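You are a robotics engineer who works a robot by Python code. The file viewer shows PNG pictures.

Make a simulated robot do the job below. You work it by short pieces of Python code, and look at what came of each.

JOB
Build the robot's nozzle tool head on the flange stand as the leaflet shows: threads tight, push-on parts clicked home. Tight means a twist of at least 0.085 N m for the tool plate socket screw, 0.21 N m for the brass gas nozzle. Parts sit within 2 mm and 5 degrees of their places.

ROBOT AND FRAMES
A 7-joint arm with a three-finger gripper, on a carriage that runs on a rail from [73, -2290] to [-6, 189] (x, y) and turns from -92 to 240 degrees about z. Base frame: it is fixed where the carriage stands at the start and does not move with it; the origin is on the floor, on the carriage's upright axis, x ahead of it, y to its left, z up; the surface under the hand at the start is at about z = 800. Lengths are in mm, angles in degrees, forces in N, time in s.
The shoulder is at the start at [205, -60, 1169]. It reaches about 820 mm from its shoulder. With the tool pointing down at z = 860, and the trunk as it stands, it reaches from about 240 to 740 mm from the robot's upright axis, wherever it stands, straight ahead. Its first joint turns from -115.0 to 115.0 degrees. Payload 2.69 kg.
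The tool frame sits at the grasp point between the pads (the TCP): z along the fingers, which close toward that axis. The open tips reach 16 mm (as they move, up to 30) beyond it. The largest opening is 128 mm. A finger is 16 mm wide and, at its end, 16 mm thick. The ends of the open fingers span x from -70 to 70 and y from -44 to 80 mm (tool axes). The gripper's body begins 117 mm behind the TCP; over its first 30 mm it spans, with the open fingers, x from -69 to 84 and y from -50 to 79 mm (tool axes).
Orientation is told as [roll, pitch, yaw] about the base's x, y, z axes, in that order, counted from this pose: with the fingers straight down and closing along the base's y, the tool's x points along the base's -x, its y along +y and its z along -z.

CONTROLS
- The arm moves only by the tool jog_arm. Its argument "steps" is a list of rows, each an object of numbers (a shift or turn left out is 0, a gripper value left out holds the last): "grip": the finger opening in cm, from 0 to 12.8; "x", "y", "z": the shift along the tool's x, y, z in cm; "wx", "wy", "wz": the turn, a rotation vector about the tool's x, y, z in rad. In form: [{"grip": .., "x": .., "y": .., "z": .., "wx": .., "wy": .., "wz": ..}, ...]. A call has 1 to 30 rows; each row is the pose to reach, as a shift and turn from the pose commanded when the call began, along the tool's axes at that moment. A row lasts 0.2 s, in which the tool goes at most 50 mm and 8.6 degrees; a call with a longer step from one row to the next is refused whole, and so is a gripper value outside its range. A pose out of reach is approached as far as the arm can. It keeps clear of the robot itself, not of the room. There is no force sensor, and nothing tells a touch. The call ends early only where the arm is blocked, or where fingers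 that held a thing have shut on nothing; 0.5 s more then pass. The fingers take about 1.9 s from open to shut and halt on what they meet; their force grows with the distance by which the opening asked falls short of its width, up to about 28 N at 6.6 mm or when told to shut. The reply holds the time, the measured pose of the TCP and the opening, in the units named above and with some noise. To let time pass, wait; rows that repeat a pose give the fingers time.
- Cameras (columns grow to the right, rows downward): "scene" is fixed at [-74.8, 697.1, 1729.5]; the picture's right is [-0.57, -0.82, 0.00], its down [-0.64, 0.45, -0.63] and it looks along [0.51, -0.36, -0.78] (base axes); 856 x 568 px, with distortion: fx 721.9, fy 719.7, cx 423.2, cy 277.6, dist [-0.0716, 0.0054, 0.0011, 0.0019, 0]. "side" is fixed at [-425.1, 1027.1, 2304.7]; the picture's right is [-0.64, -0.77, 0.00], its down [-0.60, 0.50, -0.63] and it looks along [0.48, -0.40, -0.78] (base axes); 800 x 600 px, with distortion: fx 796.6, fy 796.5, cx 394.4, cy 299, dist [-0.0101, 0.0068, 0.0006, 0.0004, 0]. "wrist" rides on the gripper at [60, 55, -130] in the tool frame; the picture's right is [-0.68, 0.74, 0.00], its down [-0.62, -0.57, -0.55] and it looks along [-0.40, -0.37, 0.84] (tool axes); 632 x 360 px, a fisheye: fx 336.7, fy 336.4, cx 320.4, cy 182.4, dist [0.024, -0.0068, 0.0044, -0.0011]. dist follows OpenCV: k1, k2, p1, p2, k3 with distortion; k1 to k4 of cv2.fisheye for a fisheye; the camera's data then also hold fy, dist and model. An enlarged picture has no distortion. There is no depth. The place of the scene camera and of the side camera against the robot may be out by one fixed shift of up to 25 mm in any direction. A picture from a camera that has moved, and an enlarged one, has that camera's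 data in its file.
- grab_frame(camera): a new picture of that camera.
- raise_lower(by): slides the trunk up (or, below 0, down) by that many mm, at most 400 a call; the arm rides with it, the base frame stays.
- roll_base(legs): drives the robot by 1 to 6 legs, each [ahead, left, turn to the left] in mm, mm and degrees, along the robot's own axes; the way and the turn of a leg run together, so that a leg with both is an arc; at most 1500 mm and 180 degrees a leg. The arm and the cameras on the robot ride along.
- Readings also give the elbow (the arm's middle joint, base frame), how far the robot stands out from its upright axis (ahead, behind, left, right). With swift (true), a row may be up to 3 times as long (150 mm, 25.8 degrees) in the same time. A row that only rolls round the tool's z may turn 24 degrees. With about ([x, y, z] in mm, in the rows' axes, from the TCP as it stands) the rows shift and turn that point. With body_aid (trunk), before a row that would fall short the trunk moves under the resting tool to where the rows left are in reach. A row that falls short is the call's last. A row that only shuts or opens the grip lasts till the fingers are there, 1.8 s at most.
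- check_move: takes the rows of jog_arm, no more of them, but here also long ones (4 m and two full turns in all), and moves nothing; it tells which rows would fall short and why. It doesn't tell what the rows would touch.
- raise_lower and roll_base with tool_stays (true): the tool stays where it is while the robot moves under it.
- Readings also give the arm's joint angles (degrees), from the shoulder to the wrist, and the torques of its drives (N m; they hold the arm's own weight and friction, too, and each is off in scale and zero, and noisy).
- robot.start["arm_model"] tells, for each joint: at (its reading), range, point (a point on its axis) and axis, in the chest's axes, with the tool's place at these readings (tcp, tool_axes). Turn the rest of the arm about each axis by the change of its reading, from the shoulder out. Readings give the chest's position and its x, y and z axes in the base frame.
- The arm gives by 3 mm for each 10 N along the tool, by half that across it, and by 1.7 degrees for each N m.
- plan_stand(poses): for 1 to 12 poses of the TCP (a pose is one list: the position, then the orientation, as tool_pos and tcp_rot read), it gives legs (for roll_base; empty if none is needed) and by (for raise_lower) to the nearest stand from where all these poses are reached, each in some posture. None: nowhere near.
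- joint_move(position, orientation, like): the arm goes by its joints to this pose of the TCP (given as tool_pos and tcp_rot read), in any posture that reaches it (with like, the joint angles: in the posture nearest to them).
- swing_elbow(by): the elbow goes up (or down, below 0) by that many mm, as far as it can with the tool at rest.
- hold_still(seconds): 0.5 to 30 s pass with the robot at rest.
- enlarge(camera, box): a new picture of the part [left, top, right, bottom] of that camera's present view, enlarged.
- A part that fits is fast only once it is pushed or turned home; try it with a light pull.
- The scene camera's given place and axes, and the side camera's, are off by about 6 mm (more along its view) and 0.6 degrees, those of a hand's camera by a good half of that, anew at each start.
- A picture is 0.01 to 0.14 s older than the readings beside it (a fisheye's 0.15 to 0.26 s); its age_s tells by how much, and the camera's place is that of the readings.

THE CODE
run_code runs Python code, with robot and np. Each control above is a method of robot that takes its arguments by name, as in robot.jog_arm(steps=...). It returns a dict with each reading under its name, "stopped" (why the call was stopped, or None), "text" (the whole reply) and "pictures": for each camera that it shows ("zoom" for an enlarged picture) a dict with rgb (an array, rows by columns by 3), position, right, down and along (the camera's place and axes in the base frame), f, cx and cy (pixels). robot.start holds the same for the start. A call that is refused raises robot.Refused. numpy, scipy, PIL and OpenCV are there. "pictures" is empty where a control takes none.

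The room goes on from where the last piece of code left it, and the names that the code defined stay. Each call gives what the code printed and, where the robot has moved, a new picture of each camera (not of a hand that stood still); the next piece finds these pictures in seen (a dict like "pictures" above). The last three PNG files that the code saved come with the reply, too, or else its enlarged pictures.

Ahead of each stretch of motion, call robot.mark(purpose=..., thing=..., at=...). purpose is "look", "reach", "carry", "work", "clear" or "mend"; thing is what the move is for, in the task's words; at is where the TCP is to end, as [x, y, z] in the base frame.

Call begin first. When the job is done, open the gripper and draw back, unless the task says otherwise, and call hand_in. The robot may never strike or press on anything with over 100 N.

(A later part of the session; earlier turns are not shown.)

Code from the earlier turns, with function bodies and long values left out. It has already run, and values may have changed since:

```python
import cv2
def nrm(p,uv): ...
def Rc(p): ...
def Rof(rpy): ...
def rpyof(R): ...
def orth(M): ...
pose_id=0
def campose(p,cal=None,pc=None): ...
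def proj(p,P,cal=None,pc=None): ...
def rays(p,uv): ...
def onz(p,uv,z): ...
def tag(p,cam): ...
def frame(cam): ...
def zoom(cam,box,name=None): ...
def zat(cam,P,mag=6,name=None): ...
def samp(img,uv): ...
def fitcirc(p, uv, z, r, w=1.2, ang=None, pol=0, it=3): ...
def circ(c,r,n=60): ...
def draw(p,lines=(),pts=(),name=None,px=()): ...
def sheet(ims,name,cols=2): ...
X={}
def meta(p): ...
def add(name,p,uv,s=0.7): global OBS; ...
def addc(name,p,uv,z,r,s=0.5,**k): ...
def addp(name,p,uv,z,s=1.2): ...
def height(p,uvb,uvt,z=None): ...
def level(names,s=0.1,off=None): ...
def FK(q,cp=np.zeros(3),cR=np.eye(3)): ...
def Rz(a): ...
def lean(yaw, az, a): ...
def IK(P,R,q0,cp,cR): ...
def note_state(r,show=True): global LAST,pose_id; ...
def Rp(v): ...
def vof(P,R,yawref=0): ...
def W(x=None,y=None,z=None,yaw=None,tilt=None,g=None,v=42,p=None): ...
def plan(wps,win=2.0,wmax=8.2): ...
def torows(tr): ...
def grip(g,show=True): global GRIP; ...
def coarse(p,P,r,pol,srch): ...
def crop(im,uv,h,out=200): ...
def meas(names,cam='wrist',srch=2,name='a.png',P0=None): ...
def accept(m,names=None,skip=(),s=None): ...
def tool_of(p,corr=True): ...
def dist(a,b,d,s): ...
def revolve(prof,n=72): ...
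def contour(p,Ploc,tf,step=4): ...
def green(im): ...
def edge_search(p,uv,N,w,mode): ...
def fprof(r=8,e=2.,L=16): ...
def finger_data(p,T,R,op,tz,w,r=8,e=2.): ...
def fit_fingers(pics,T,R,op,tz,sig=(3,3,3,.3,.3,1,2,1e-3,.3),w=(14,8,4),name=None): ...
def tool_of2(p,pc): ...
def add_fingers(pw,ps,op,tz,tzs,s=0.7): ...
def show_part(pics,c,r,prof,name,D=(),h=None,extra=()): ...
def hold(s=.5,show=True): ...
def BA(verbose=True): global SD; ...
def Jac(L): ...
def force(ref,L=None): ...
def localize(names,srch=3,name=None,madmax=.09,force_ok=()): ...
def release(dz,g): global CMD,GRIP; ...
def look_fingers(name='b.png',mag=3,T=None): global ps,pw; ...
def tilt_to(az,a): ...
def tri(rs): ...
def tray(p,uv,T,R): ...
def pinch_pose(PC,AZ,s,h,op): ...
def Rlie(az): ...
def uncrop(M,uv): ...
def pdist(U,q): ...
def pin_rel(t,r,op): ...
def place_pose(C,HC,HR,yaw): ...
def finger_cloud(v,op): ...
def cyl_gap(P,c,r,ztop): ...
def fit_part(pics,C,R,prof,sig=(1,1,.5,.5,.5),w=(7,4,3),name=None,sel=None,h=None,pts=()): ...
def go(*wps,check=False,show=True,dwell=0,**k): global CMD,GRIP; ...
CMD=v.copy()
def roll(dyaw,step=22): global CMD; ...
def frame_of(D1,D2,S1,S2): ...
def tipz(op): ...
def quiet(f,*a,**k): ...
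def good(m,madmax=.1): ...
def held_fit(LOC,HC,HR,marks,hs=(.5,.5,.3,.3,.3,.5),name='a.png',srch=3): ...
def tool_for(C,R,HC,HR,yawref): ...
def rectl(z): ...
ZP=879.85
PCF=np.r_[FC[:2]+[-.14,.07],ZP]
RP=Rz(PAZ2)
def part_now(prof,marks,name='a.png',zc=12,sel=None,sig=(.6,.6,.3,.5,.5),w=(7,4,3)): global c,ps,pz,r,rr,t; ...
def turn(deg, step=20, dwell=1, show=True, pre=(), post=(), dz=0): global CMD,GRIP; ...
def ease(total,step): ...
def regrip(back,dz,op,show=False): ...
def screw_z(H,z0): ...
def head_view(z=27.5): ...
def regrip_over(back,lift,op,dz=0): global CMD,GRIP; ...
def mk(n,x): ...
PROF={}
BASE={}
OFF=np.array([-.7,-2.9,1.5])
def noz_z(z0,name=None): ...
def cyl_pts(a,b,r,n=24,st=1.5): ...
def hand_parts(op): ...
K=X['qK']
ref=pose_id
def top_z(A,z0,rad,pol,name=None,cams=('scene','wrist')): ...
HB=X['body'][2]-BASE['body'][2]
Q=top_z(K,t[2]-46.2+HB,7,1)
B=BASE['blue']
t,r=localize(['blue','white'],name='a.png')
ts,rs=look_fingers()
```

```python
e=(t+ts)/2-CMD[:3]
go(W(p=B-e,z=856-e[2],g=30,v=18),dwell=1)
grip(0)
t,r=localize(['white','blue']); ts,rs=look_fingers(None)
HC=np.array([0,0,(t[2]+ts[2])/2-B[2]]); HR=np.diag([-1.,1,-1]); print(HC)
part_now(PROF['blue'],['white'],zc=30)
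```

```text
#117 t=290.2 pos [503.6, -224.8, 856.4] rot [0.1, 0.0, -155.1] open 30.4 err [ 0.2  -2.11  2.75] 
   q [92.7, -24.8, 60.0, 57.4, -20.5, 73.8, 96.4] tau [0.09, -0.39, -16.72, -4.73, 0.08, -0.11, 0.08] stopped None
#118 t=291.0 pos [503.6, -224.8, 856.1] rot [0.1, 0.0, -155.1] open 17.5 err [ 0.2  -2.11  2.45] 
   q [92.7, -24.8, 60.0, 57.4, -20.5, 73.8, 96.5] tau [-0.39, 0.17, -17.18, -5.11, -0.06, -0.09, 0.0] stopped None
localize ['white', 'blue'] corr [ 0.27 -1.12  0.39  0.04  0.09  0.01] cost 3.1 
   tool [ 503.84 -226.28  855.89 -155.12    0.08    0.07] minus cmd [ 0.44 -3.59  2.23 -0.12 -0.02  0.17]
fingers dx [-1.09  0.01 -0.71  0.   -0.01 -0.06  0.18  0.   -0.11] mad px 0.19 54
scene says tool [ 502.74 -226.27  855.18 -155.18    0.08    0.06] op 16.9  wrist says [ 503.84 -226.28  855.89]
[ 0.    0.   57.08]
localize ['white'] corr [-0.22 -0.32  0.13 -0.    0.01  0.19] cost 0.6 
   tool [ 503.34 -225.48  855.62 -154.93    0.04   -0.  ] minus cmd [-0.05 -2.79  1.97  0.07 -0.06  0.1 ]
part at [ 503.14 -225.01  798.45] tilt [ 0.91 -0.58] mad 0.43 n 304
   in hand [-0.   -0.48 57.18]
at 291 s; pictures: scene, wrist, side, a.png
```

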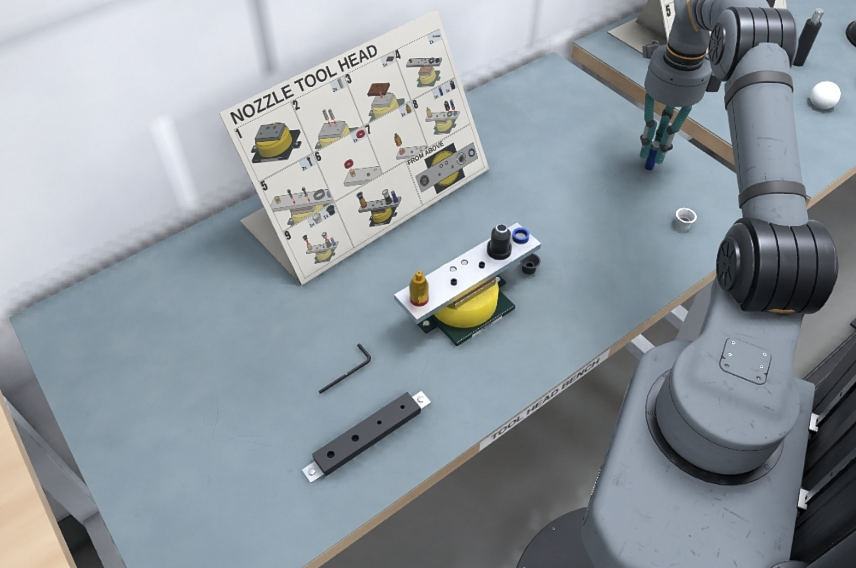

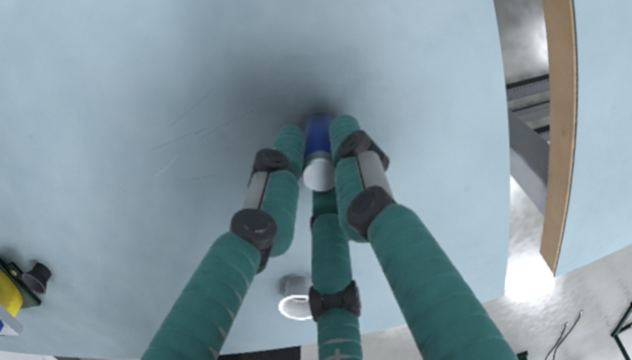

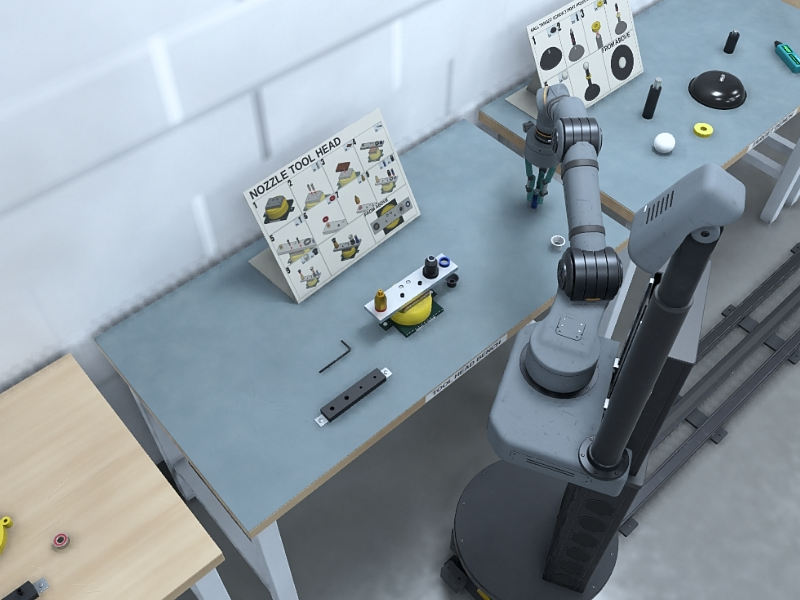

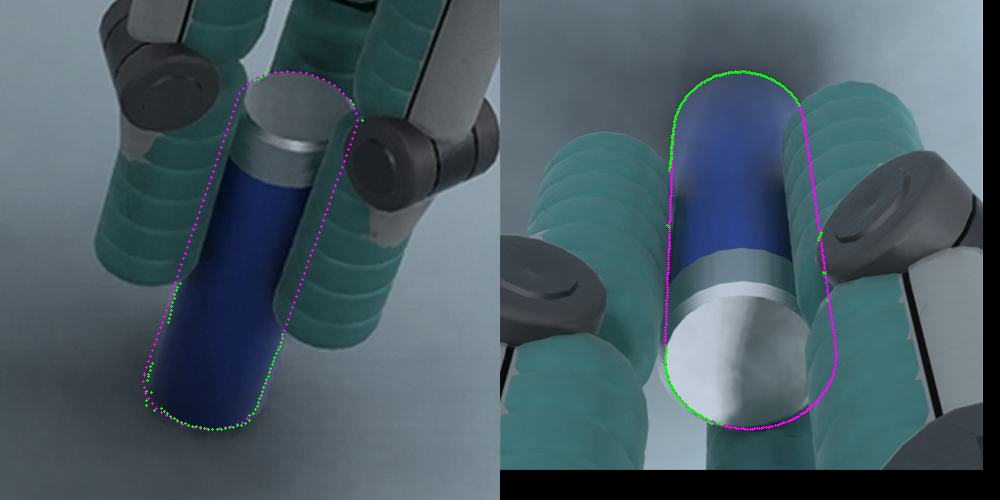

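```python
QB=X['qB']
def hand_world(v,op): 
    R=Rp(v); return {n:L@R.T+v[:3] for n,L in hand_parts(op).items()}
for yaw in (-155,-160):
    for op in (17,28):
        P=np.concatenate(list(hand_world(np.r_[QB[:2],ZP+57.1,yaw,0,0],op).values())); print(yaw,op,cyl_gap(P,K,14.5,ZP+40.2),cyl_gap(P,K,8.7,ZP+52.3))
robot.mark(purpose='carry',thing='blue rod',at=[QB[0],QB[1],ZP+57.1])
e=np.array([-.3,-3,1.8])
go(W(z=905,v=30),W(x=492,y=-140,z=965,v=40),W(x=462,y=85,z=982,v=38),W(p=QB-e,z=978,v=22),W(z=951,v=12),dwell=2)
ref=pose_id
part_now(PROF['blue'],['qD1','qD2','body'],zc=15); ts,rs=look_fingers(); print(QB)
```

```text
-155 17 9.906069978988047 12.77997848428563
-155 28 7.010171567249806 11.11358322615386
-160 17 11.059356017176317 14.125317165598355
-160 28 8.823738487970257 12.898577041972946
#119 t=295.1 pos [455.9, 144.2, 953.7] rot [0.0, 0.1, -155.1] open 17.5 err [0.35 0.1  2.7 ] 
   q [87.7, -68.2, 19.9, 110.2, -15.5, 58.2, 149.8] tau [-0.05, -0.13, -10.92, -4.54, -0.09, -0.05, -0.01] stopped None
localize ['qD1', 'qD2', 'body'] corr [ 0.1  -0.17  0.15  0.07 -0.01  0.27] cost 1.6 
   tool [ 455.91  142.98  952.56 -154.96    0.14   -0.02] minus cmd [ 0.36 -1.11  1.56  0.04  0.04  0.08]
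part at [455.91 143.51 895.91] tilt [ 1.14 -0.46] mad 0.44 n 305
   in hand [ 0.14 -0.36 56.65]
fingers dx [-0.33 -0.43  0.04  0.01 -0.01 -0.08 -0.04 -0.   -0.37] mad px 0.19 57
scene says tool [ 455.58  142.55  952.6  -155.04    0.15   -0.03] op 16.7  wrist says [455.91 142.98 952.56]
[455.25 141.1  889.85]
at 295 s; pictures: scene, wrist, side, a.png, b.png
```

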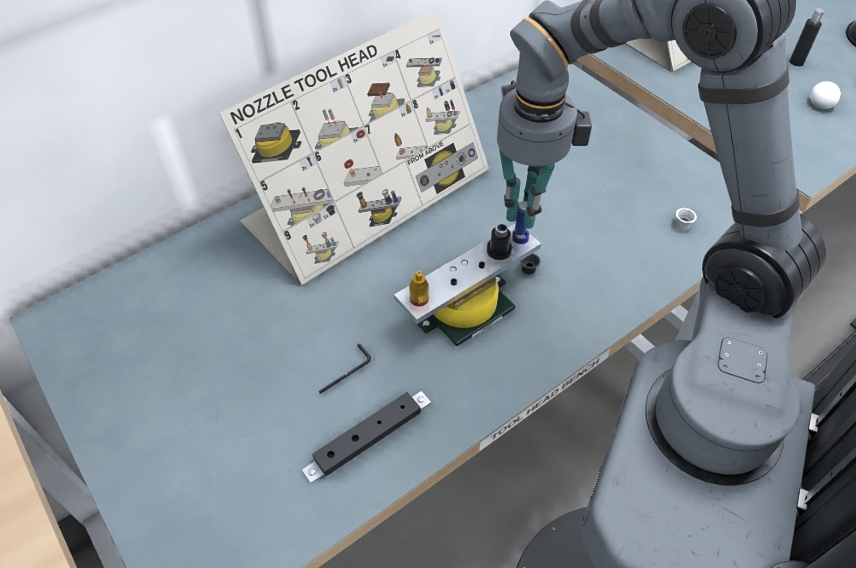

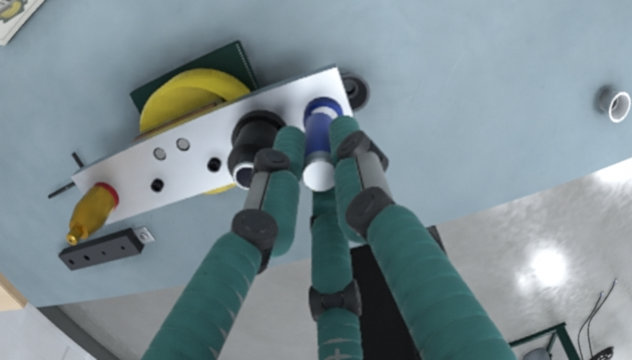

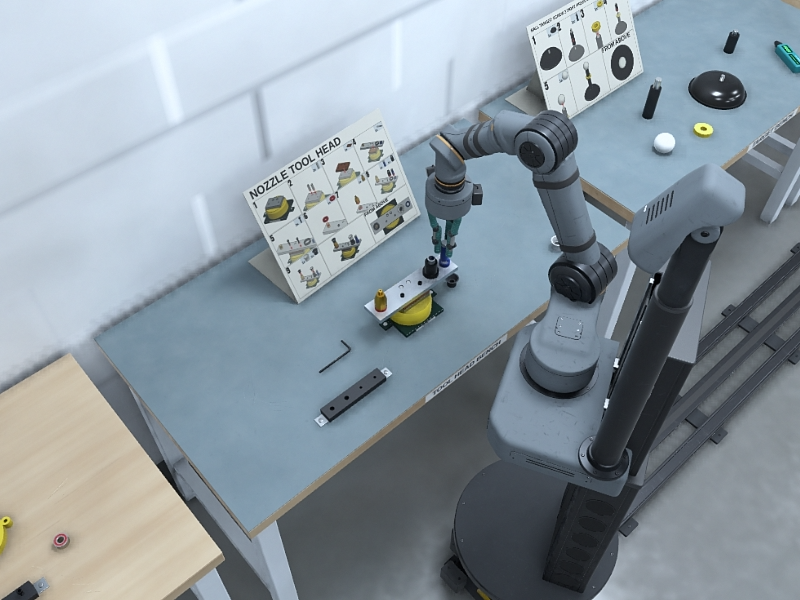

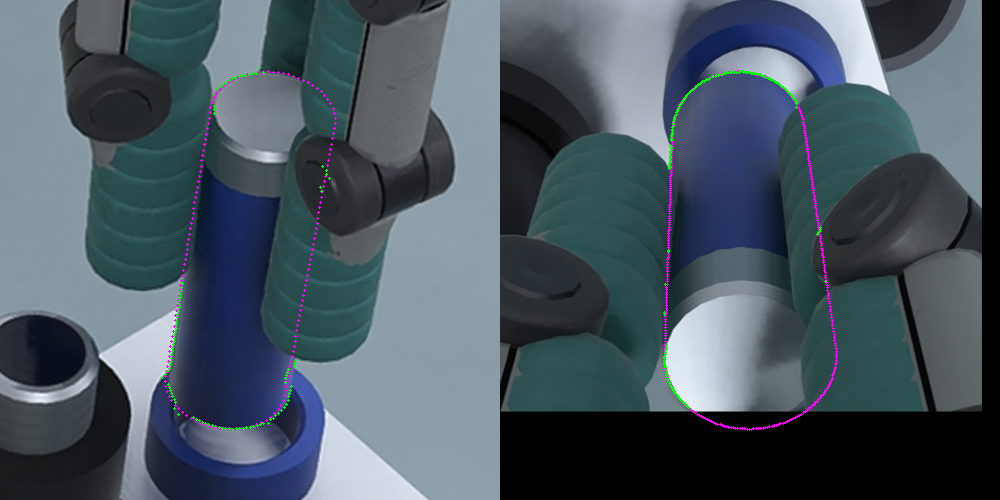

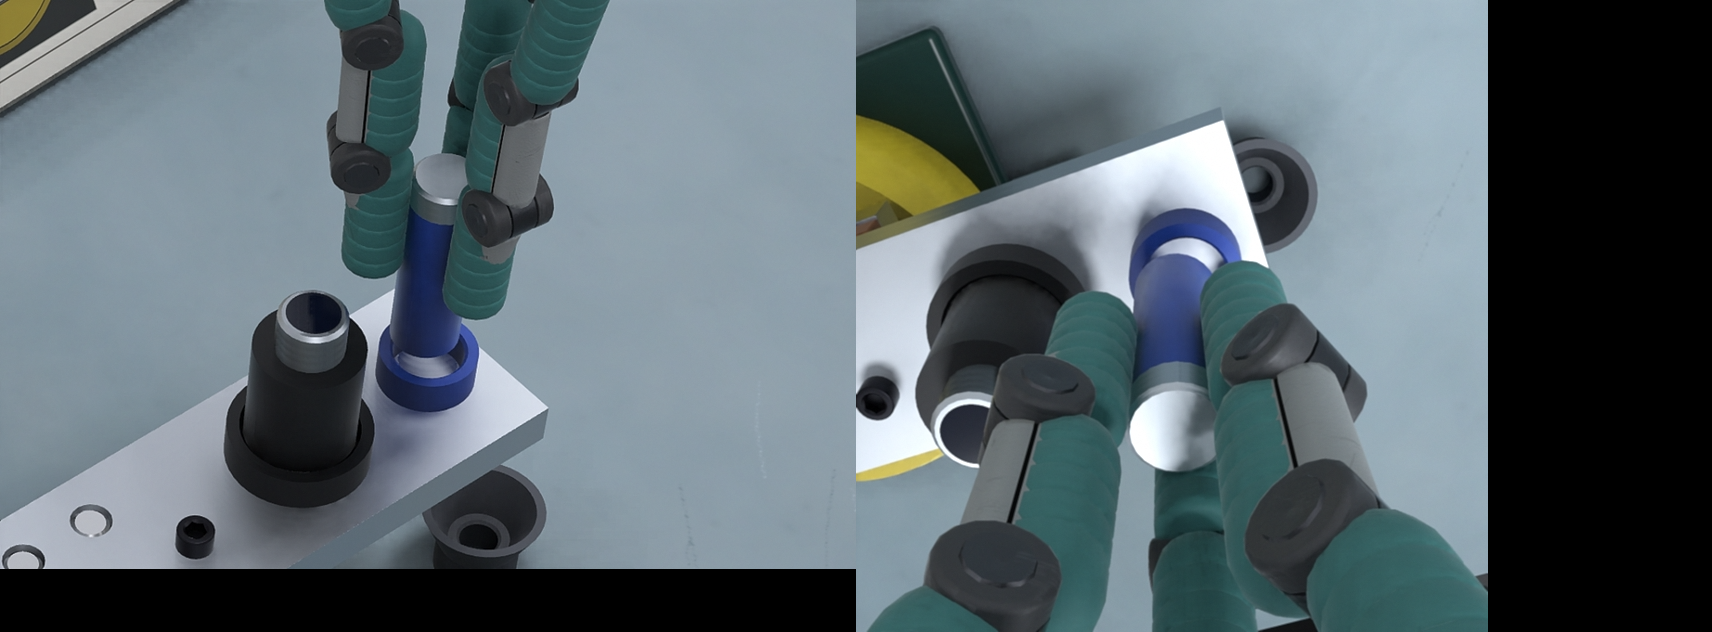

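```python
PCUP=[zat('wrist',BASE['cup']+[0,0,20],5),zat('scene',BASE['cup']+[0,0,12])]
go(W(x=CMD[0]-.0,y=CMD[1]-.95,z=CMD[2]-3,tilt=(-.5,.2),v=4),W(z=CMD[2]-9.5,v=3.5),dwell=2)
force(ref); part_now(PROF['blue'],['qD1','qD2','body'],zc=15,sel=lambda L,p:L[:,2]>6)
```

```text
#120 t=296.6 pos [456.1, 140.2, 943.6] rot [0.0, -0.5, -155.2] open 17.5 err [ 0.55 -2.95  2.1 ] 
   q [87.7, -68.0, 21.4, 110.6, -15.2, 56.7, 150.2] tau [0.3, 0.35, -11.14, -4.85, -0.49, -0.51, 0.09] stopped None
   force on tool ~ [-1.69  1.54  0.77] give [ 0.2  -3.05 -0.6 ]
localize ['qD1', 'qD2', 'body'] corr [-0.14  0.11 -0.24 -0.03  0.01  0.2 ] cost 0.7 
   tool [ 455.66  140.63  942.88 -154.95   -0.2     0.52] minus cmd [ 0.11 -2.52  1.38  0.05  0.3   0.32]
part at [454.86 140.91 885.95] tilt [0.44 1.16] mad 0.46 n 115
   in hand [-0.06 -0.55 56.94]
at 297 s; pictures: scene, wrist, side, a.png
```

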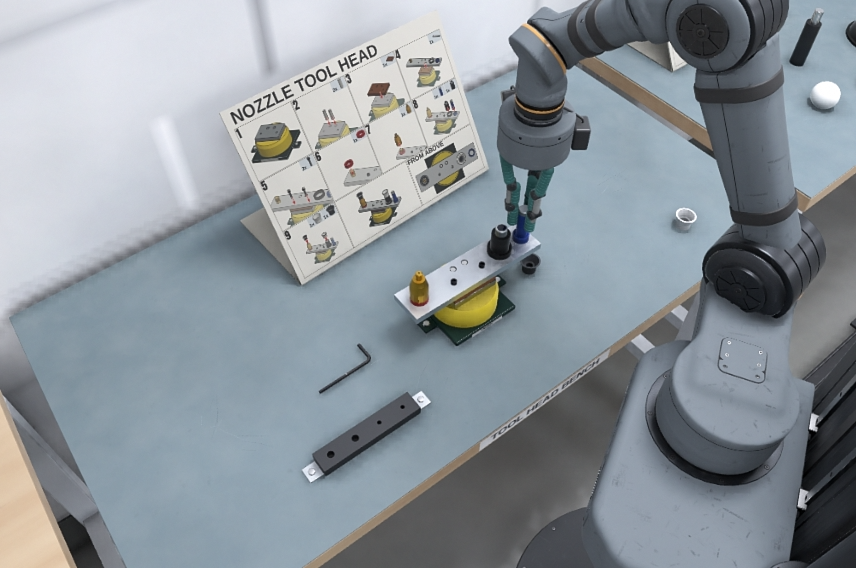

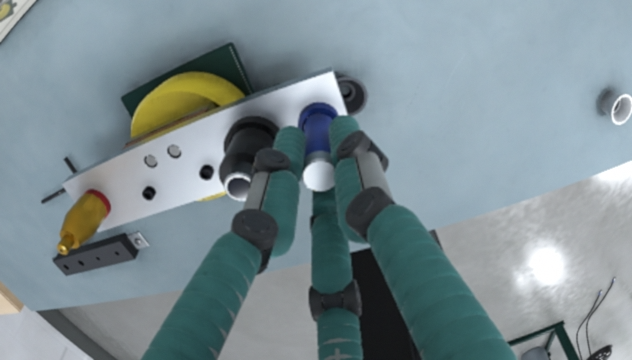

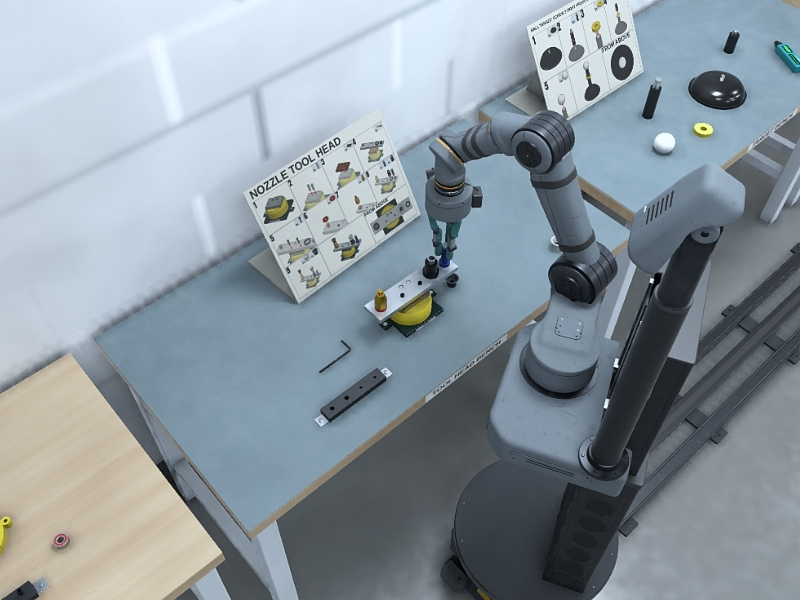

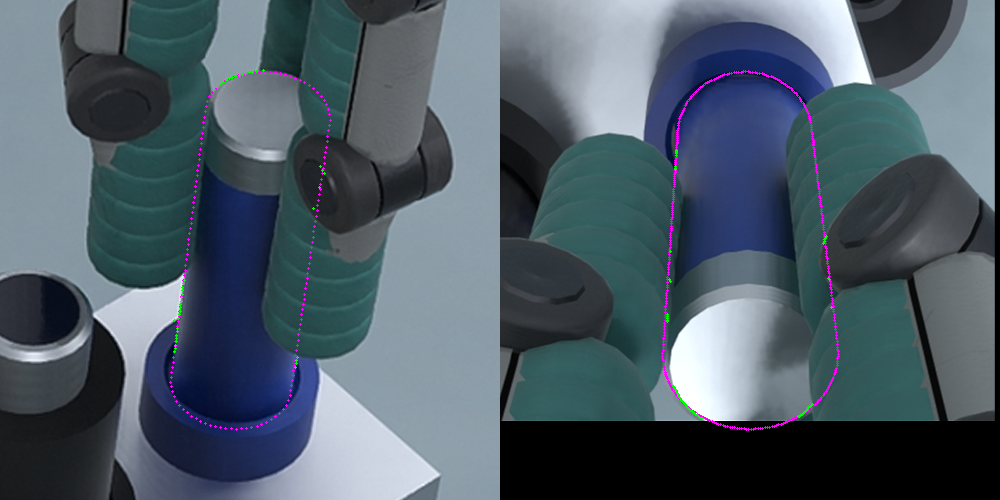

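```python
robot.mark(purpose='work',thing='blue rod',at=[QB[0],QB[1],ZP+57.1])
go(W(x=CMD[0]-.5,y=CMD[1]+.4,z=CMD[2]-3,v=3),W(z=CMD[2]-12,v=3),dwell=2)
force(ref); t,r=localize(['qD1','qD2','body']); print('base above plate by hand',t[2]-57.1-ZP); Q=top_z(QB,t[2]-57.1+58.1,8,0,'a.png'); print('base above plate',Q[2]-58.1-ZP)
```

```text
#121 t=298.5 pos [455.5, 141.4, 938.2] rot [0.3, -0.4, -155.1] open 17.5 err [ 0.45 -2.15  8.7 ] 
   q [87.8, -68.3, 22.1, 111.4, -14.8, 54.5, 151.2] tau [0.29, 0.4, -6.05, -1.5, -0.54, -0.11, 0.03] stopped None
   force on tool ~ [-0.09  2.03 14.89] give [ 0.1  -2.25  6.  ]
localize ['qD1', 'qD2', 'body'] corr [ 1.26  1.14 -0.14  0.08  0.02  0.13] cost 5.5 
   tool [ 455.11  141.15  936.33 -154.94   -0.21    0.09] minus cmd [ 0.06 -2.39  6.83  0.06  0.29 -0.11]
base above plate by hand -0.6224482398521332
   scene on axis z 937.79 sideways [-0.1 -0.1] r 7.93 mad 0.13
   wrist on axis z 938.20 sideways [0.02 0.08] r 7.99 mad 0.03
   top at [455.07 141.17 937.95]
base above plate -0.0031165078580670524
at 299 s; pictures: scene, wrist, side, a.png
```

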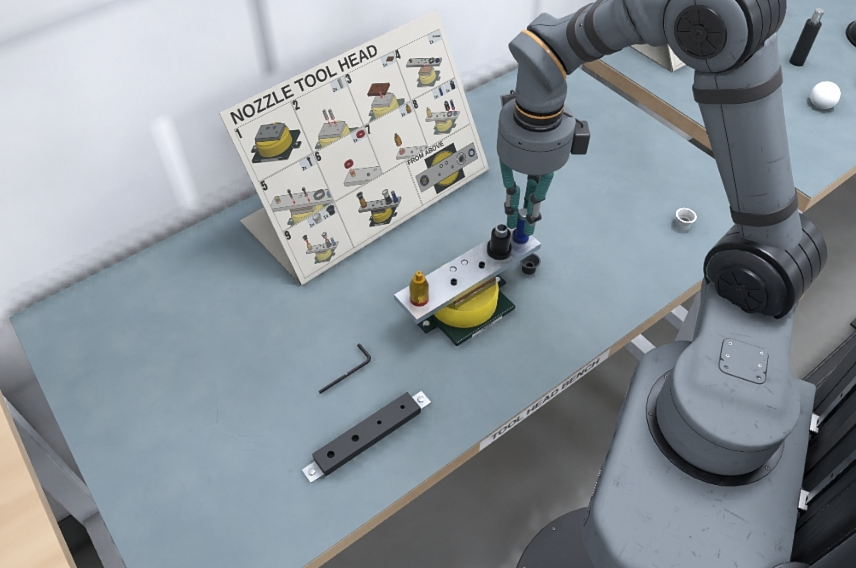

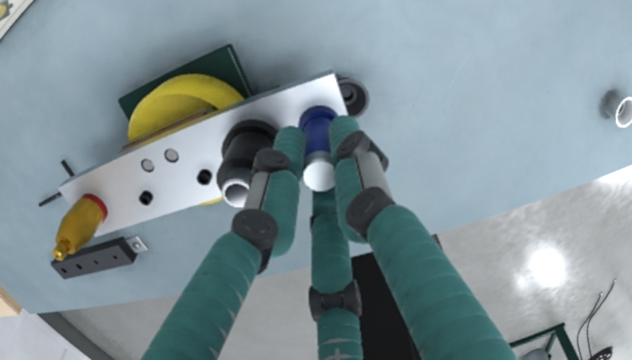

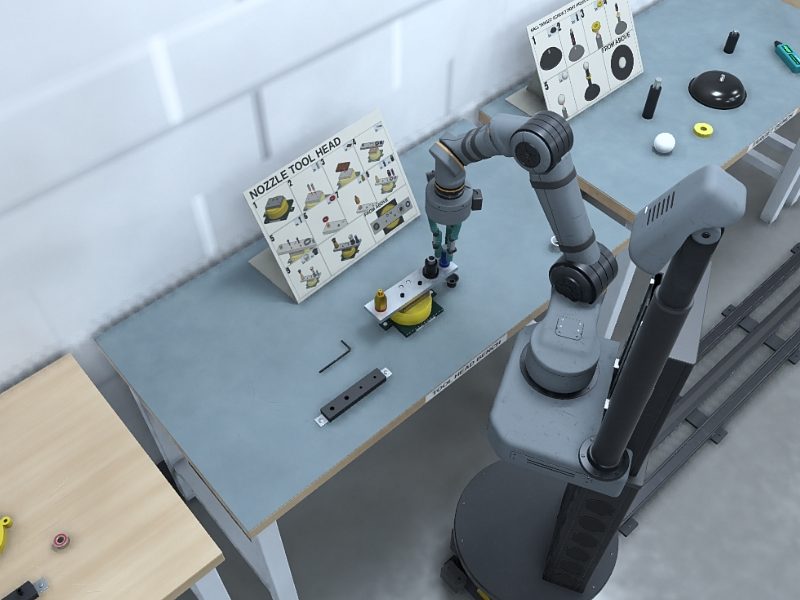

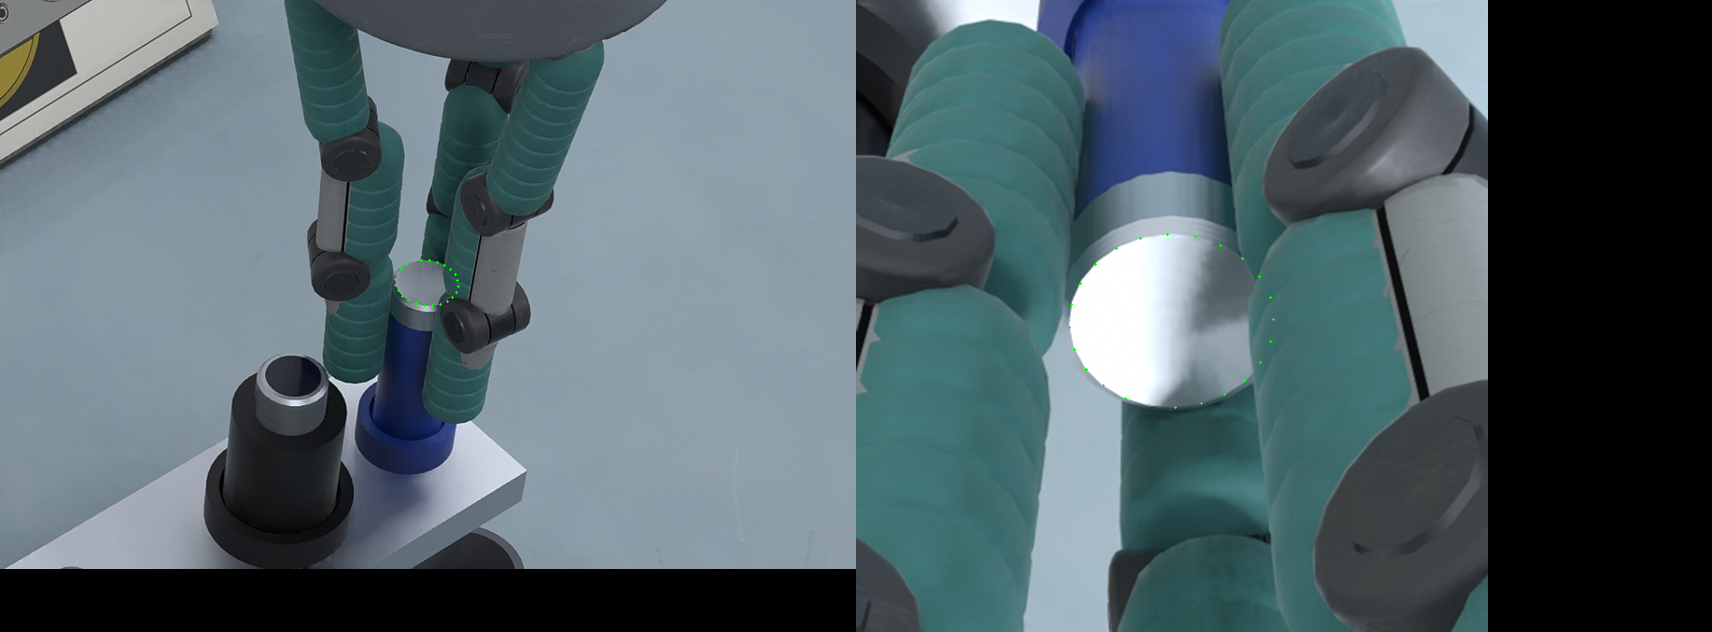

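```python
go(W(y=CMD[1]+.3,z=CMD[2]+7.0,v=4),dwell=2)
force(ref); t,r=localize(['qD1','qD2','body']); Q=top_z(QB,t[2]+1.4,8,0,'a.png'); print('base above plate',Q[2]-58.1-ZP)
```

```text
#122 t=299.8 pos [455.6, 141.5, 938.2] rot [0.3, -0.3, -155.0] open 17.5 err [ 0.55 -2.35  1.7 ] 
   q [87.7, -68.4, 21.8, 111.7, -15.0, 54.6, 151.5] tau [-1.22, -0.83, -11.45, -5.19, 0.57, 0.13, -0.02] stopped None
   force on tool ~ [ 0.44 -3.06 -2.43] give [ 0.2  -2.45 -1.  ]
localize ['qD1', 'qD2', 'body'] corr [ 1.31  1.19 -0.11  0.09  0.02  0.14] cost 6.1 
   tool [ 455.2   141.23  936.32 -154.93   -0.28    0.16] minus cmd [ 0.15 -2.61 -0.18  0.07  0.22 -0.04]
   scene on axis z 937.85 sideways [0.06 0.05] r 7.86 mad 0.15
   wrist on axis z 938.05 sideways [0.04 0.15] r 7.96 mad 0.03
   top at [455.23 141.25 937.97]
base above plate 0.021859621025214437
at 300 s; pictures: scene, wrist, side, a.png
```

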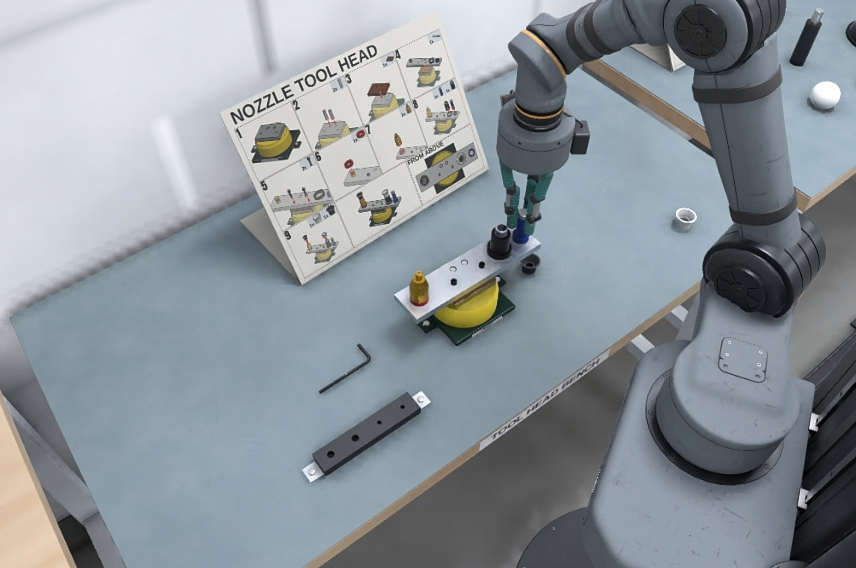

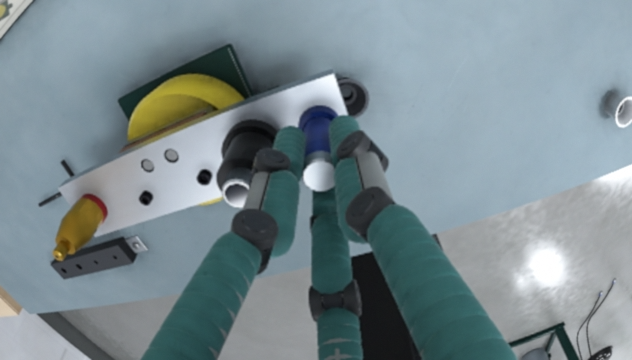

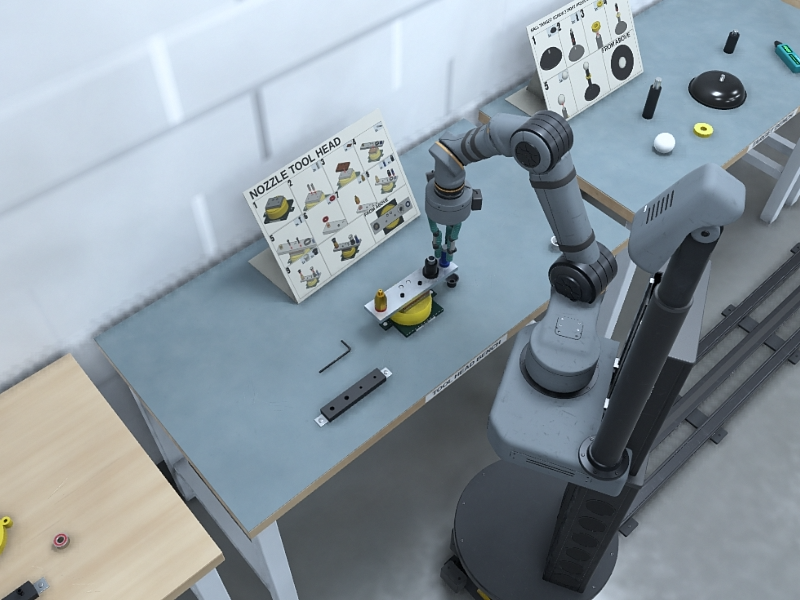

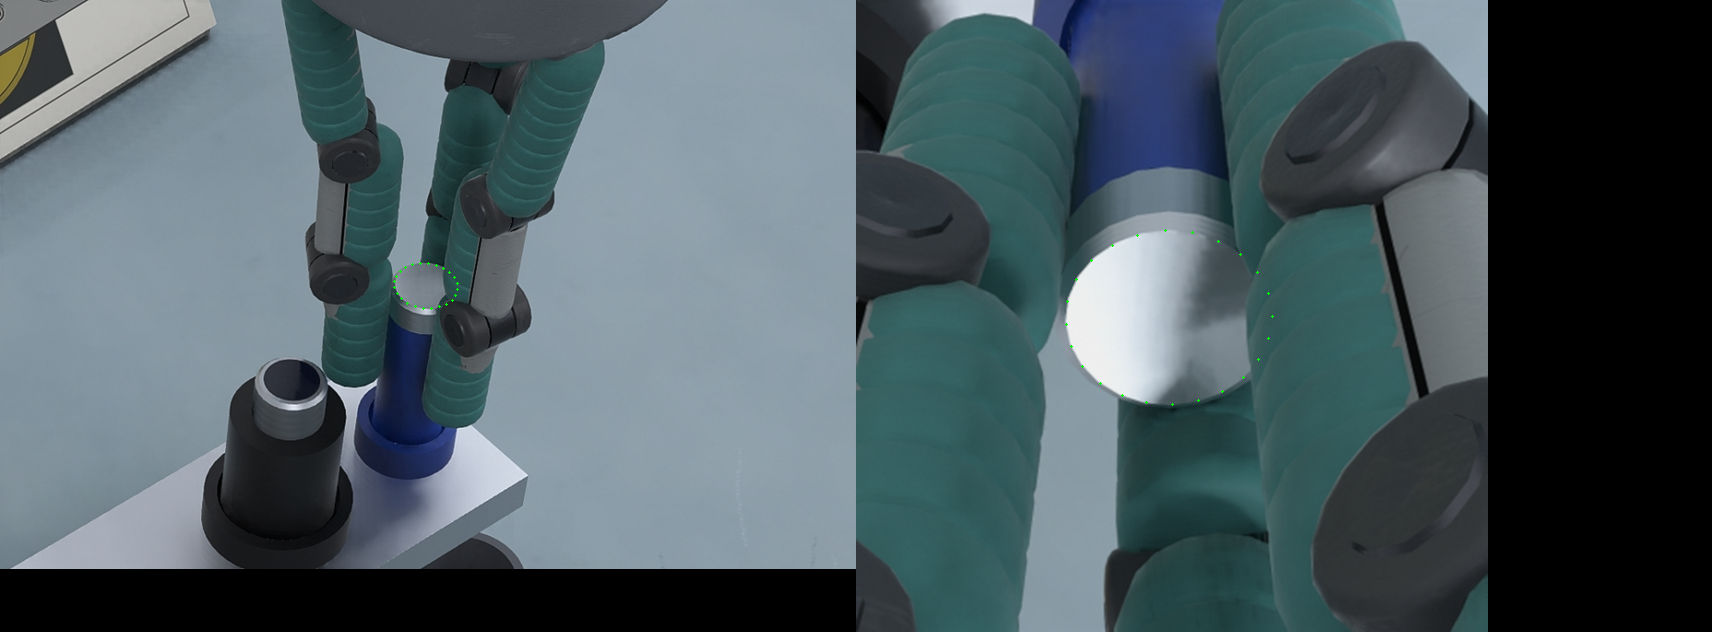

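```python
go(W(y=CMD[1]-.2,z=CMD[2]+1.0,v=2),dwell=2)
force(ref); t,r=localize(['qD1','qD2','body']); Q=top_z(QB,t[2]+1.4,8,0,'a.png'); print('base above plate',Q[2]-58.1-ZP)
```

```text
#123 t=300.7 pos [455.6, 141.5, 938.2] rot [0.3, -0.3, -155.0] open 17.5 err [ 0.55 -2.15  0.7 ] 
   q [87.7, -68.4, 21.7, 111.8, -15.0, 54.6, 151.5] tau [-1.17, -0.84, -12.64, -4.77, 0.16, 0.44, 0.06] stopped None
   force on tool ~ [ 1.94 -1.28 -5.34] give [ 0.2  -2.25 -2.  ]
localize ['qD1', 'qD2', 'body'] corr [ 1.27  1.17 -0.16  0.08  0.02  0.12] cost 5.6 
   tool [ 455.14  141.26  936.28 -154.94   -0.3     0.17] minus cmd [ 0.09 -2.38 -1.22  0.06  0.2  -0.03]
   scene on axis z 937.86 sideways [0.01 0.01] r 7.87 mad 0.13
   wrist on axis z 938.12 sideways [0.04 0.14] r 7.97 mad 0.03
   top at [455.19 141.23 937.99]
base above plate 0.03530079213521731
at 301 s; pictures: scene, wrist, side, a.png
```

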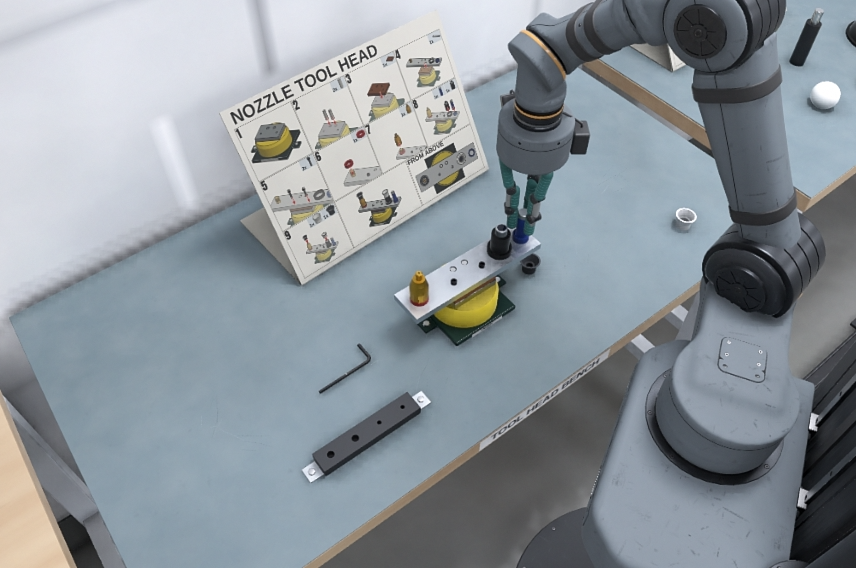

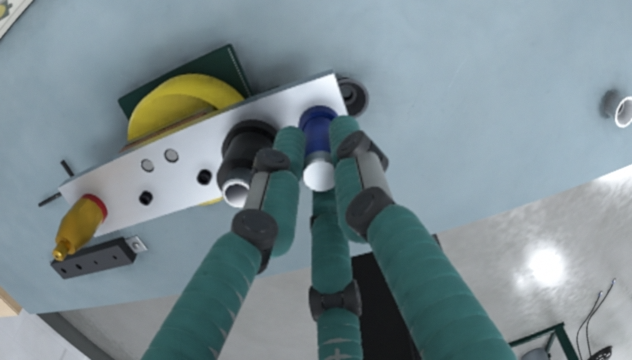

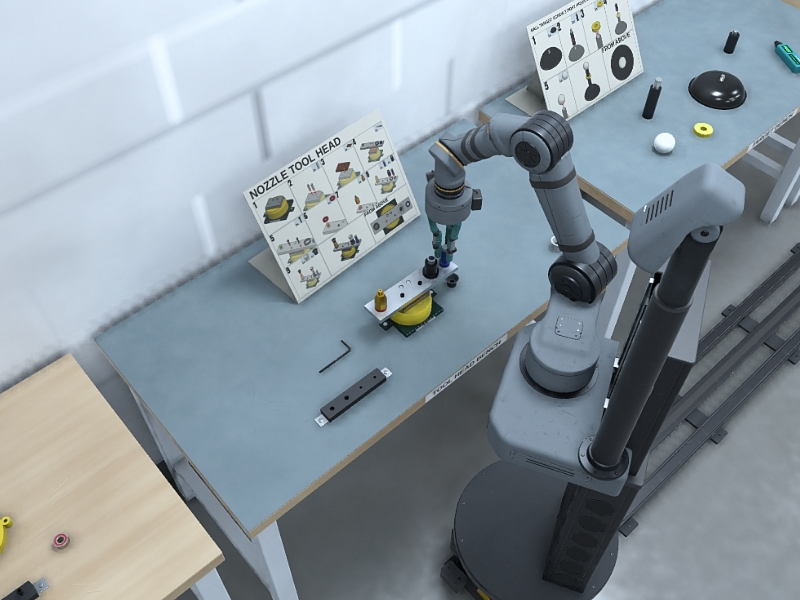

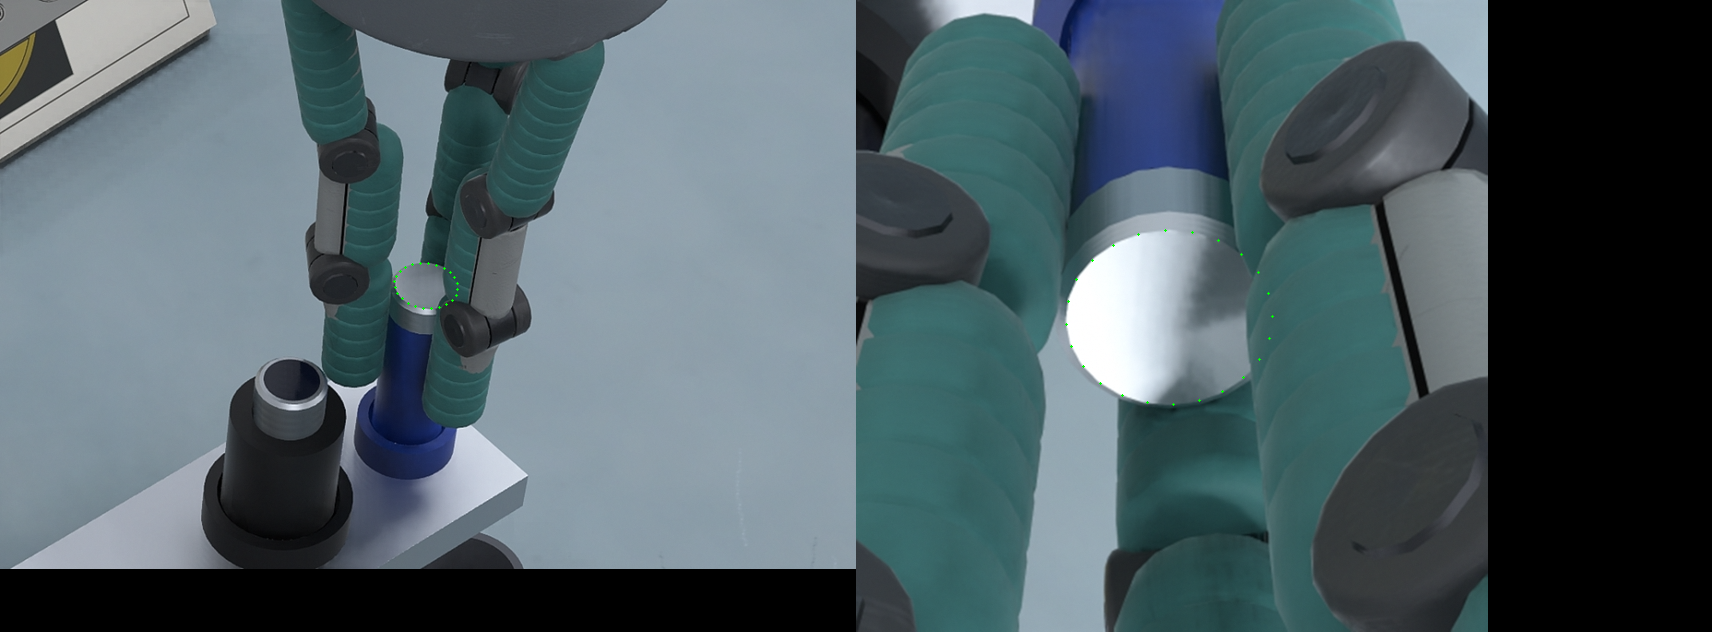

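```python
X['blue']=np.array([455.2,141.2,937.98])
A_=np.array([X[n][:2] for n in ('pD1','pD2','pS1','pS2','ringB','ringK')]); B_=np.array([X[n][:2] for n in ('qD1','qD2','qS1','qS2','qB','qK')])
U,S_,Vt=np.linalg.svd((B_-B_.mean(0)).T@(A_-A_.mean(0))); R2=U@Vt
COR=np.array([np.r_[R2@(X[n][:2]-A_.mean(0))+B_.mean(0),ZP] for n in ('pC1','pC2','pC3','pC4')]); print(COR); LC=(COR-PCF)@RP; print(LC)
lo=np.r_[LC.min(0)[:2],-12]; hi=np.r_[LC.max(0)[:2],0]
def box_gap(P):
    L=(P-PCF)@RP; d=np.maximum(lo-L,L-hi); return (np.linalg.norm(np.maximum(d,0),axis=1)+np.minimum(d.max(1),0)).min()
ps=zat('scene',BASE['cup']+[0,10,35]); pw=zat('wrist',BASE['cup']+[0,0,20],4)
ims=[]
for p in (ps,pw,PCUP[0]):
    im=p['rgb'].copy()
    for q in list(COR)+list(COR-[0,0,12]): cv2.circle(im,tuple(np.round(proj(p,q)).astype(int).tolist()),2,(255,0,0),-1)
    for rr_,h in ((17.05,23.05),(11.5,0)):
        for u in proj(p,circ(BASE['cup']+[0,0,h],rr_,40)): cv2.circle(im,tuple(np.round(u).astype(int).tolist()),1,(255,0,255),-1)
    ims.append(im)
sheet(ims,'a.png',3)
```

```text
[[475.48 363.93 879.85]
 [419.87 361.88 879.85]
 [427.55 122.31 879.85]
 [483.55 124.28 879.85]]
[[  27.31  110.08    0.  ]
 [ -28.34  109.8     0.  ]
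 [ -28.29 -129.9     0.  ]
 [  27.75 -129.71    0.  ]]
at 301 s; pictures: none, as the robot has not moved
```

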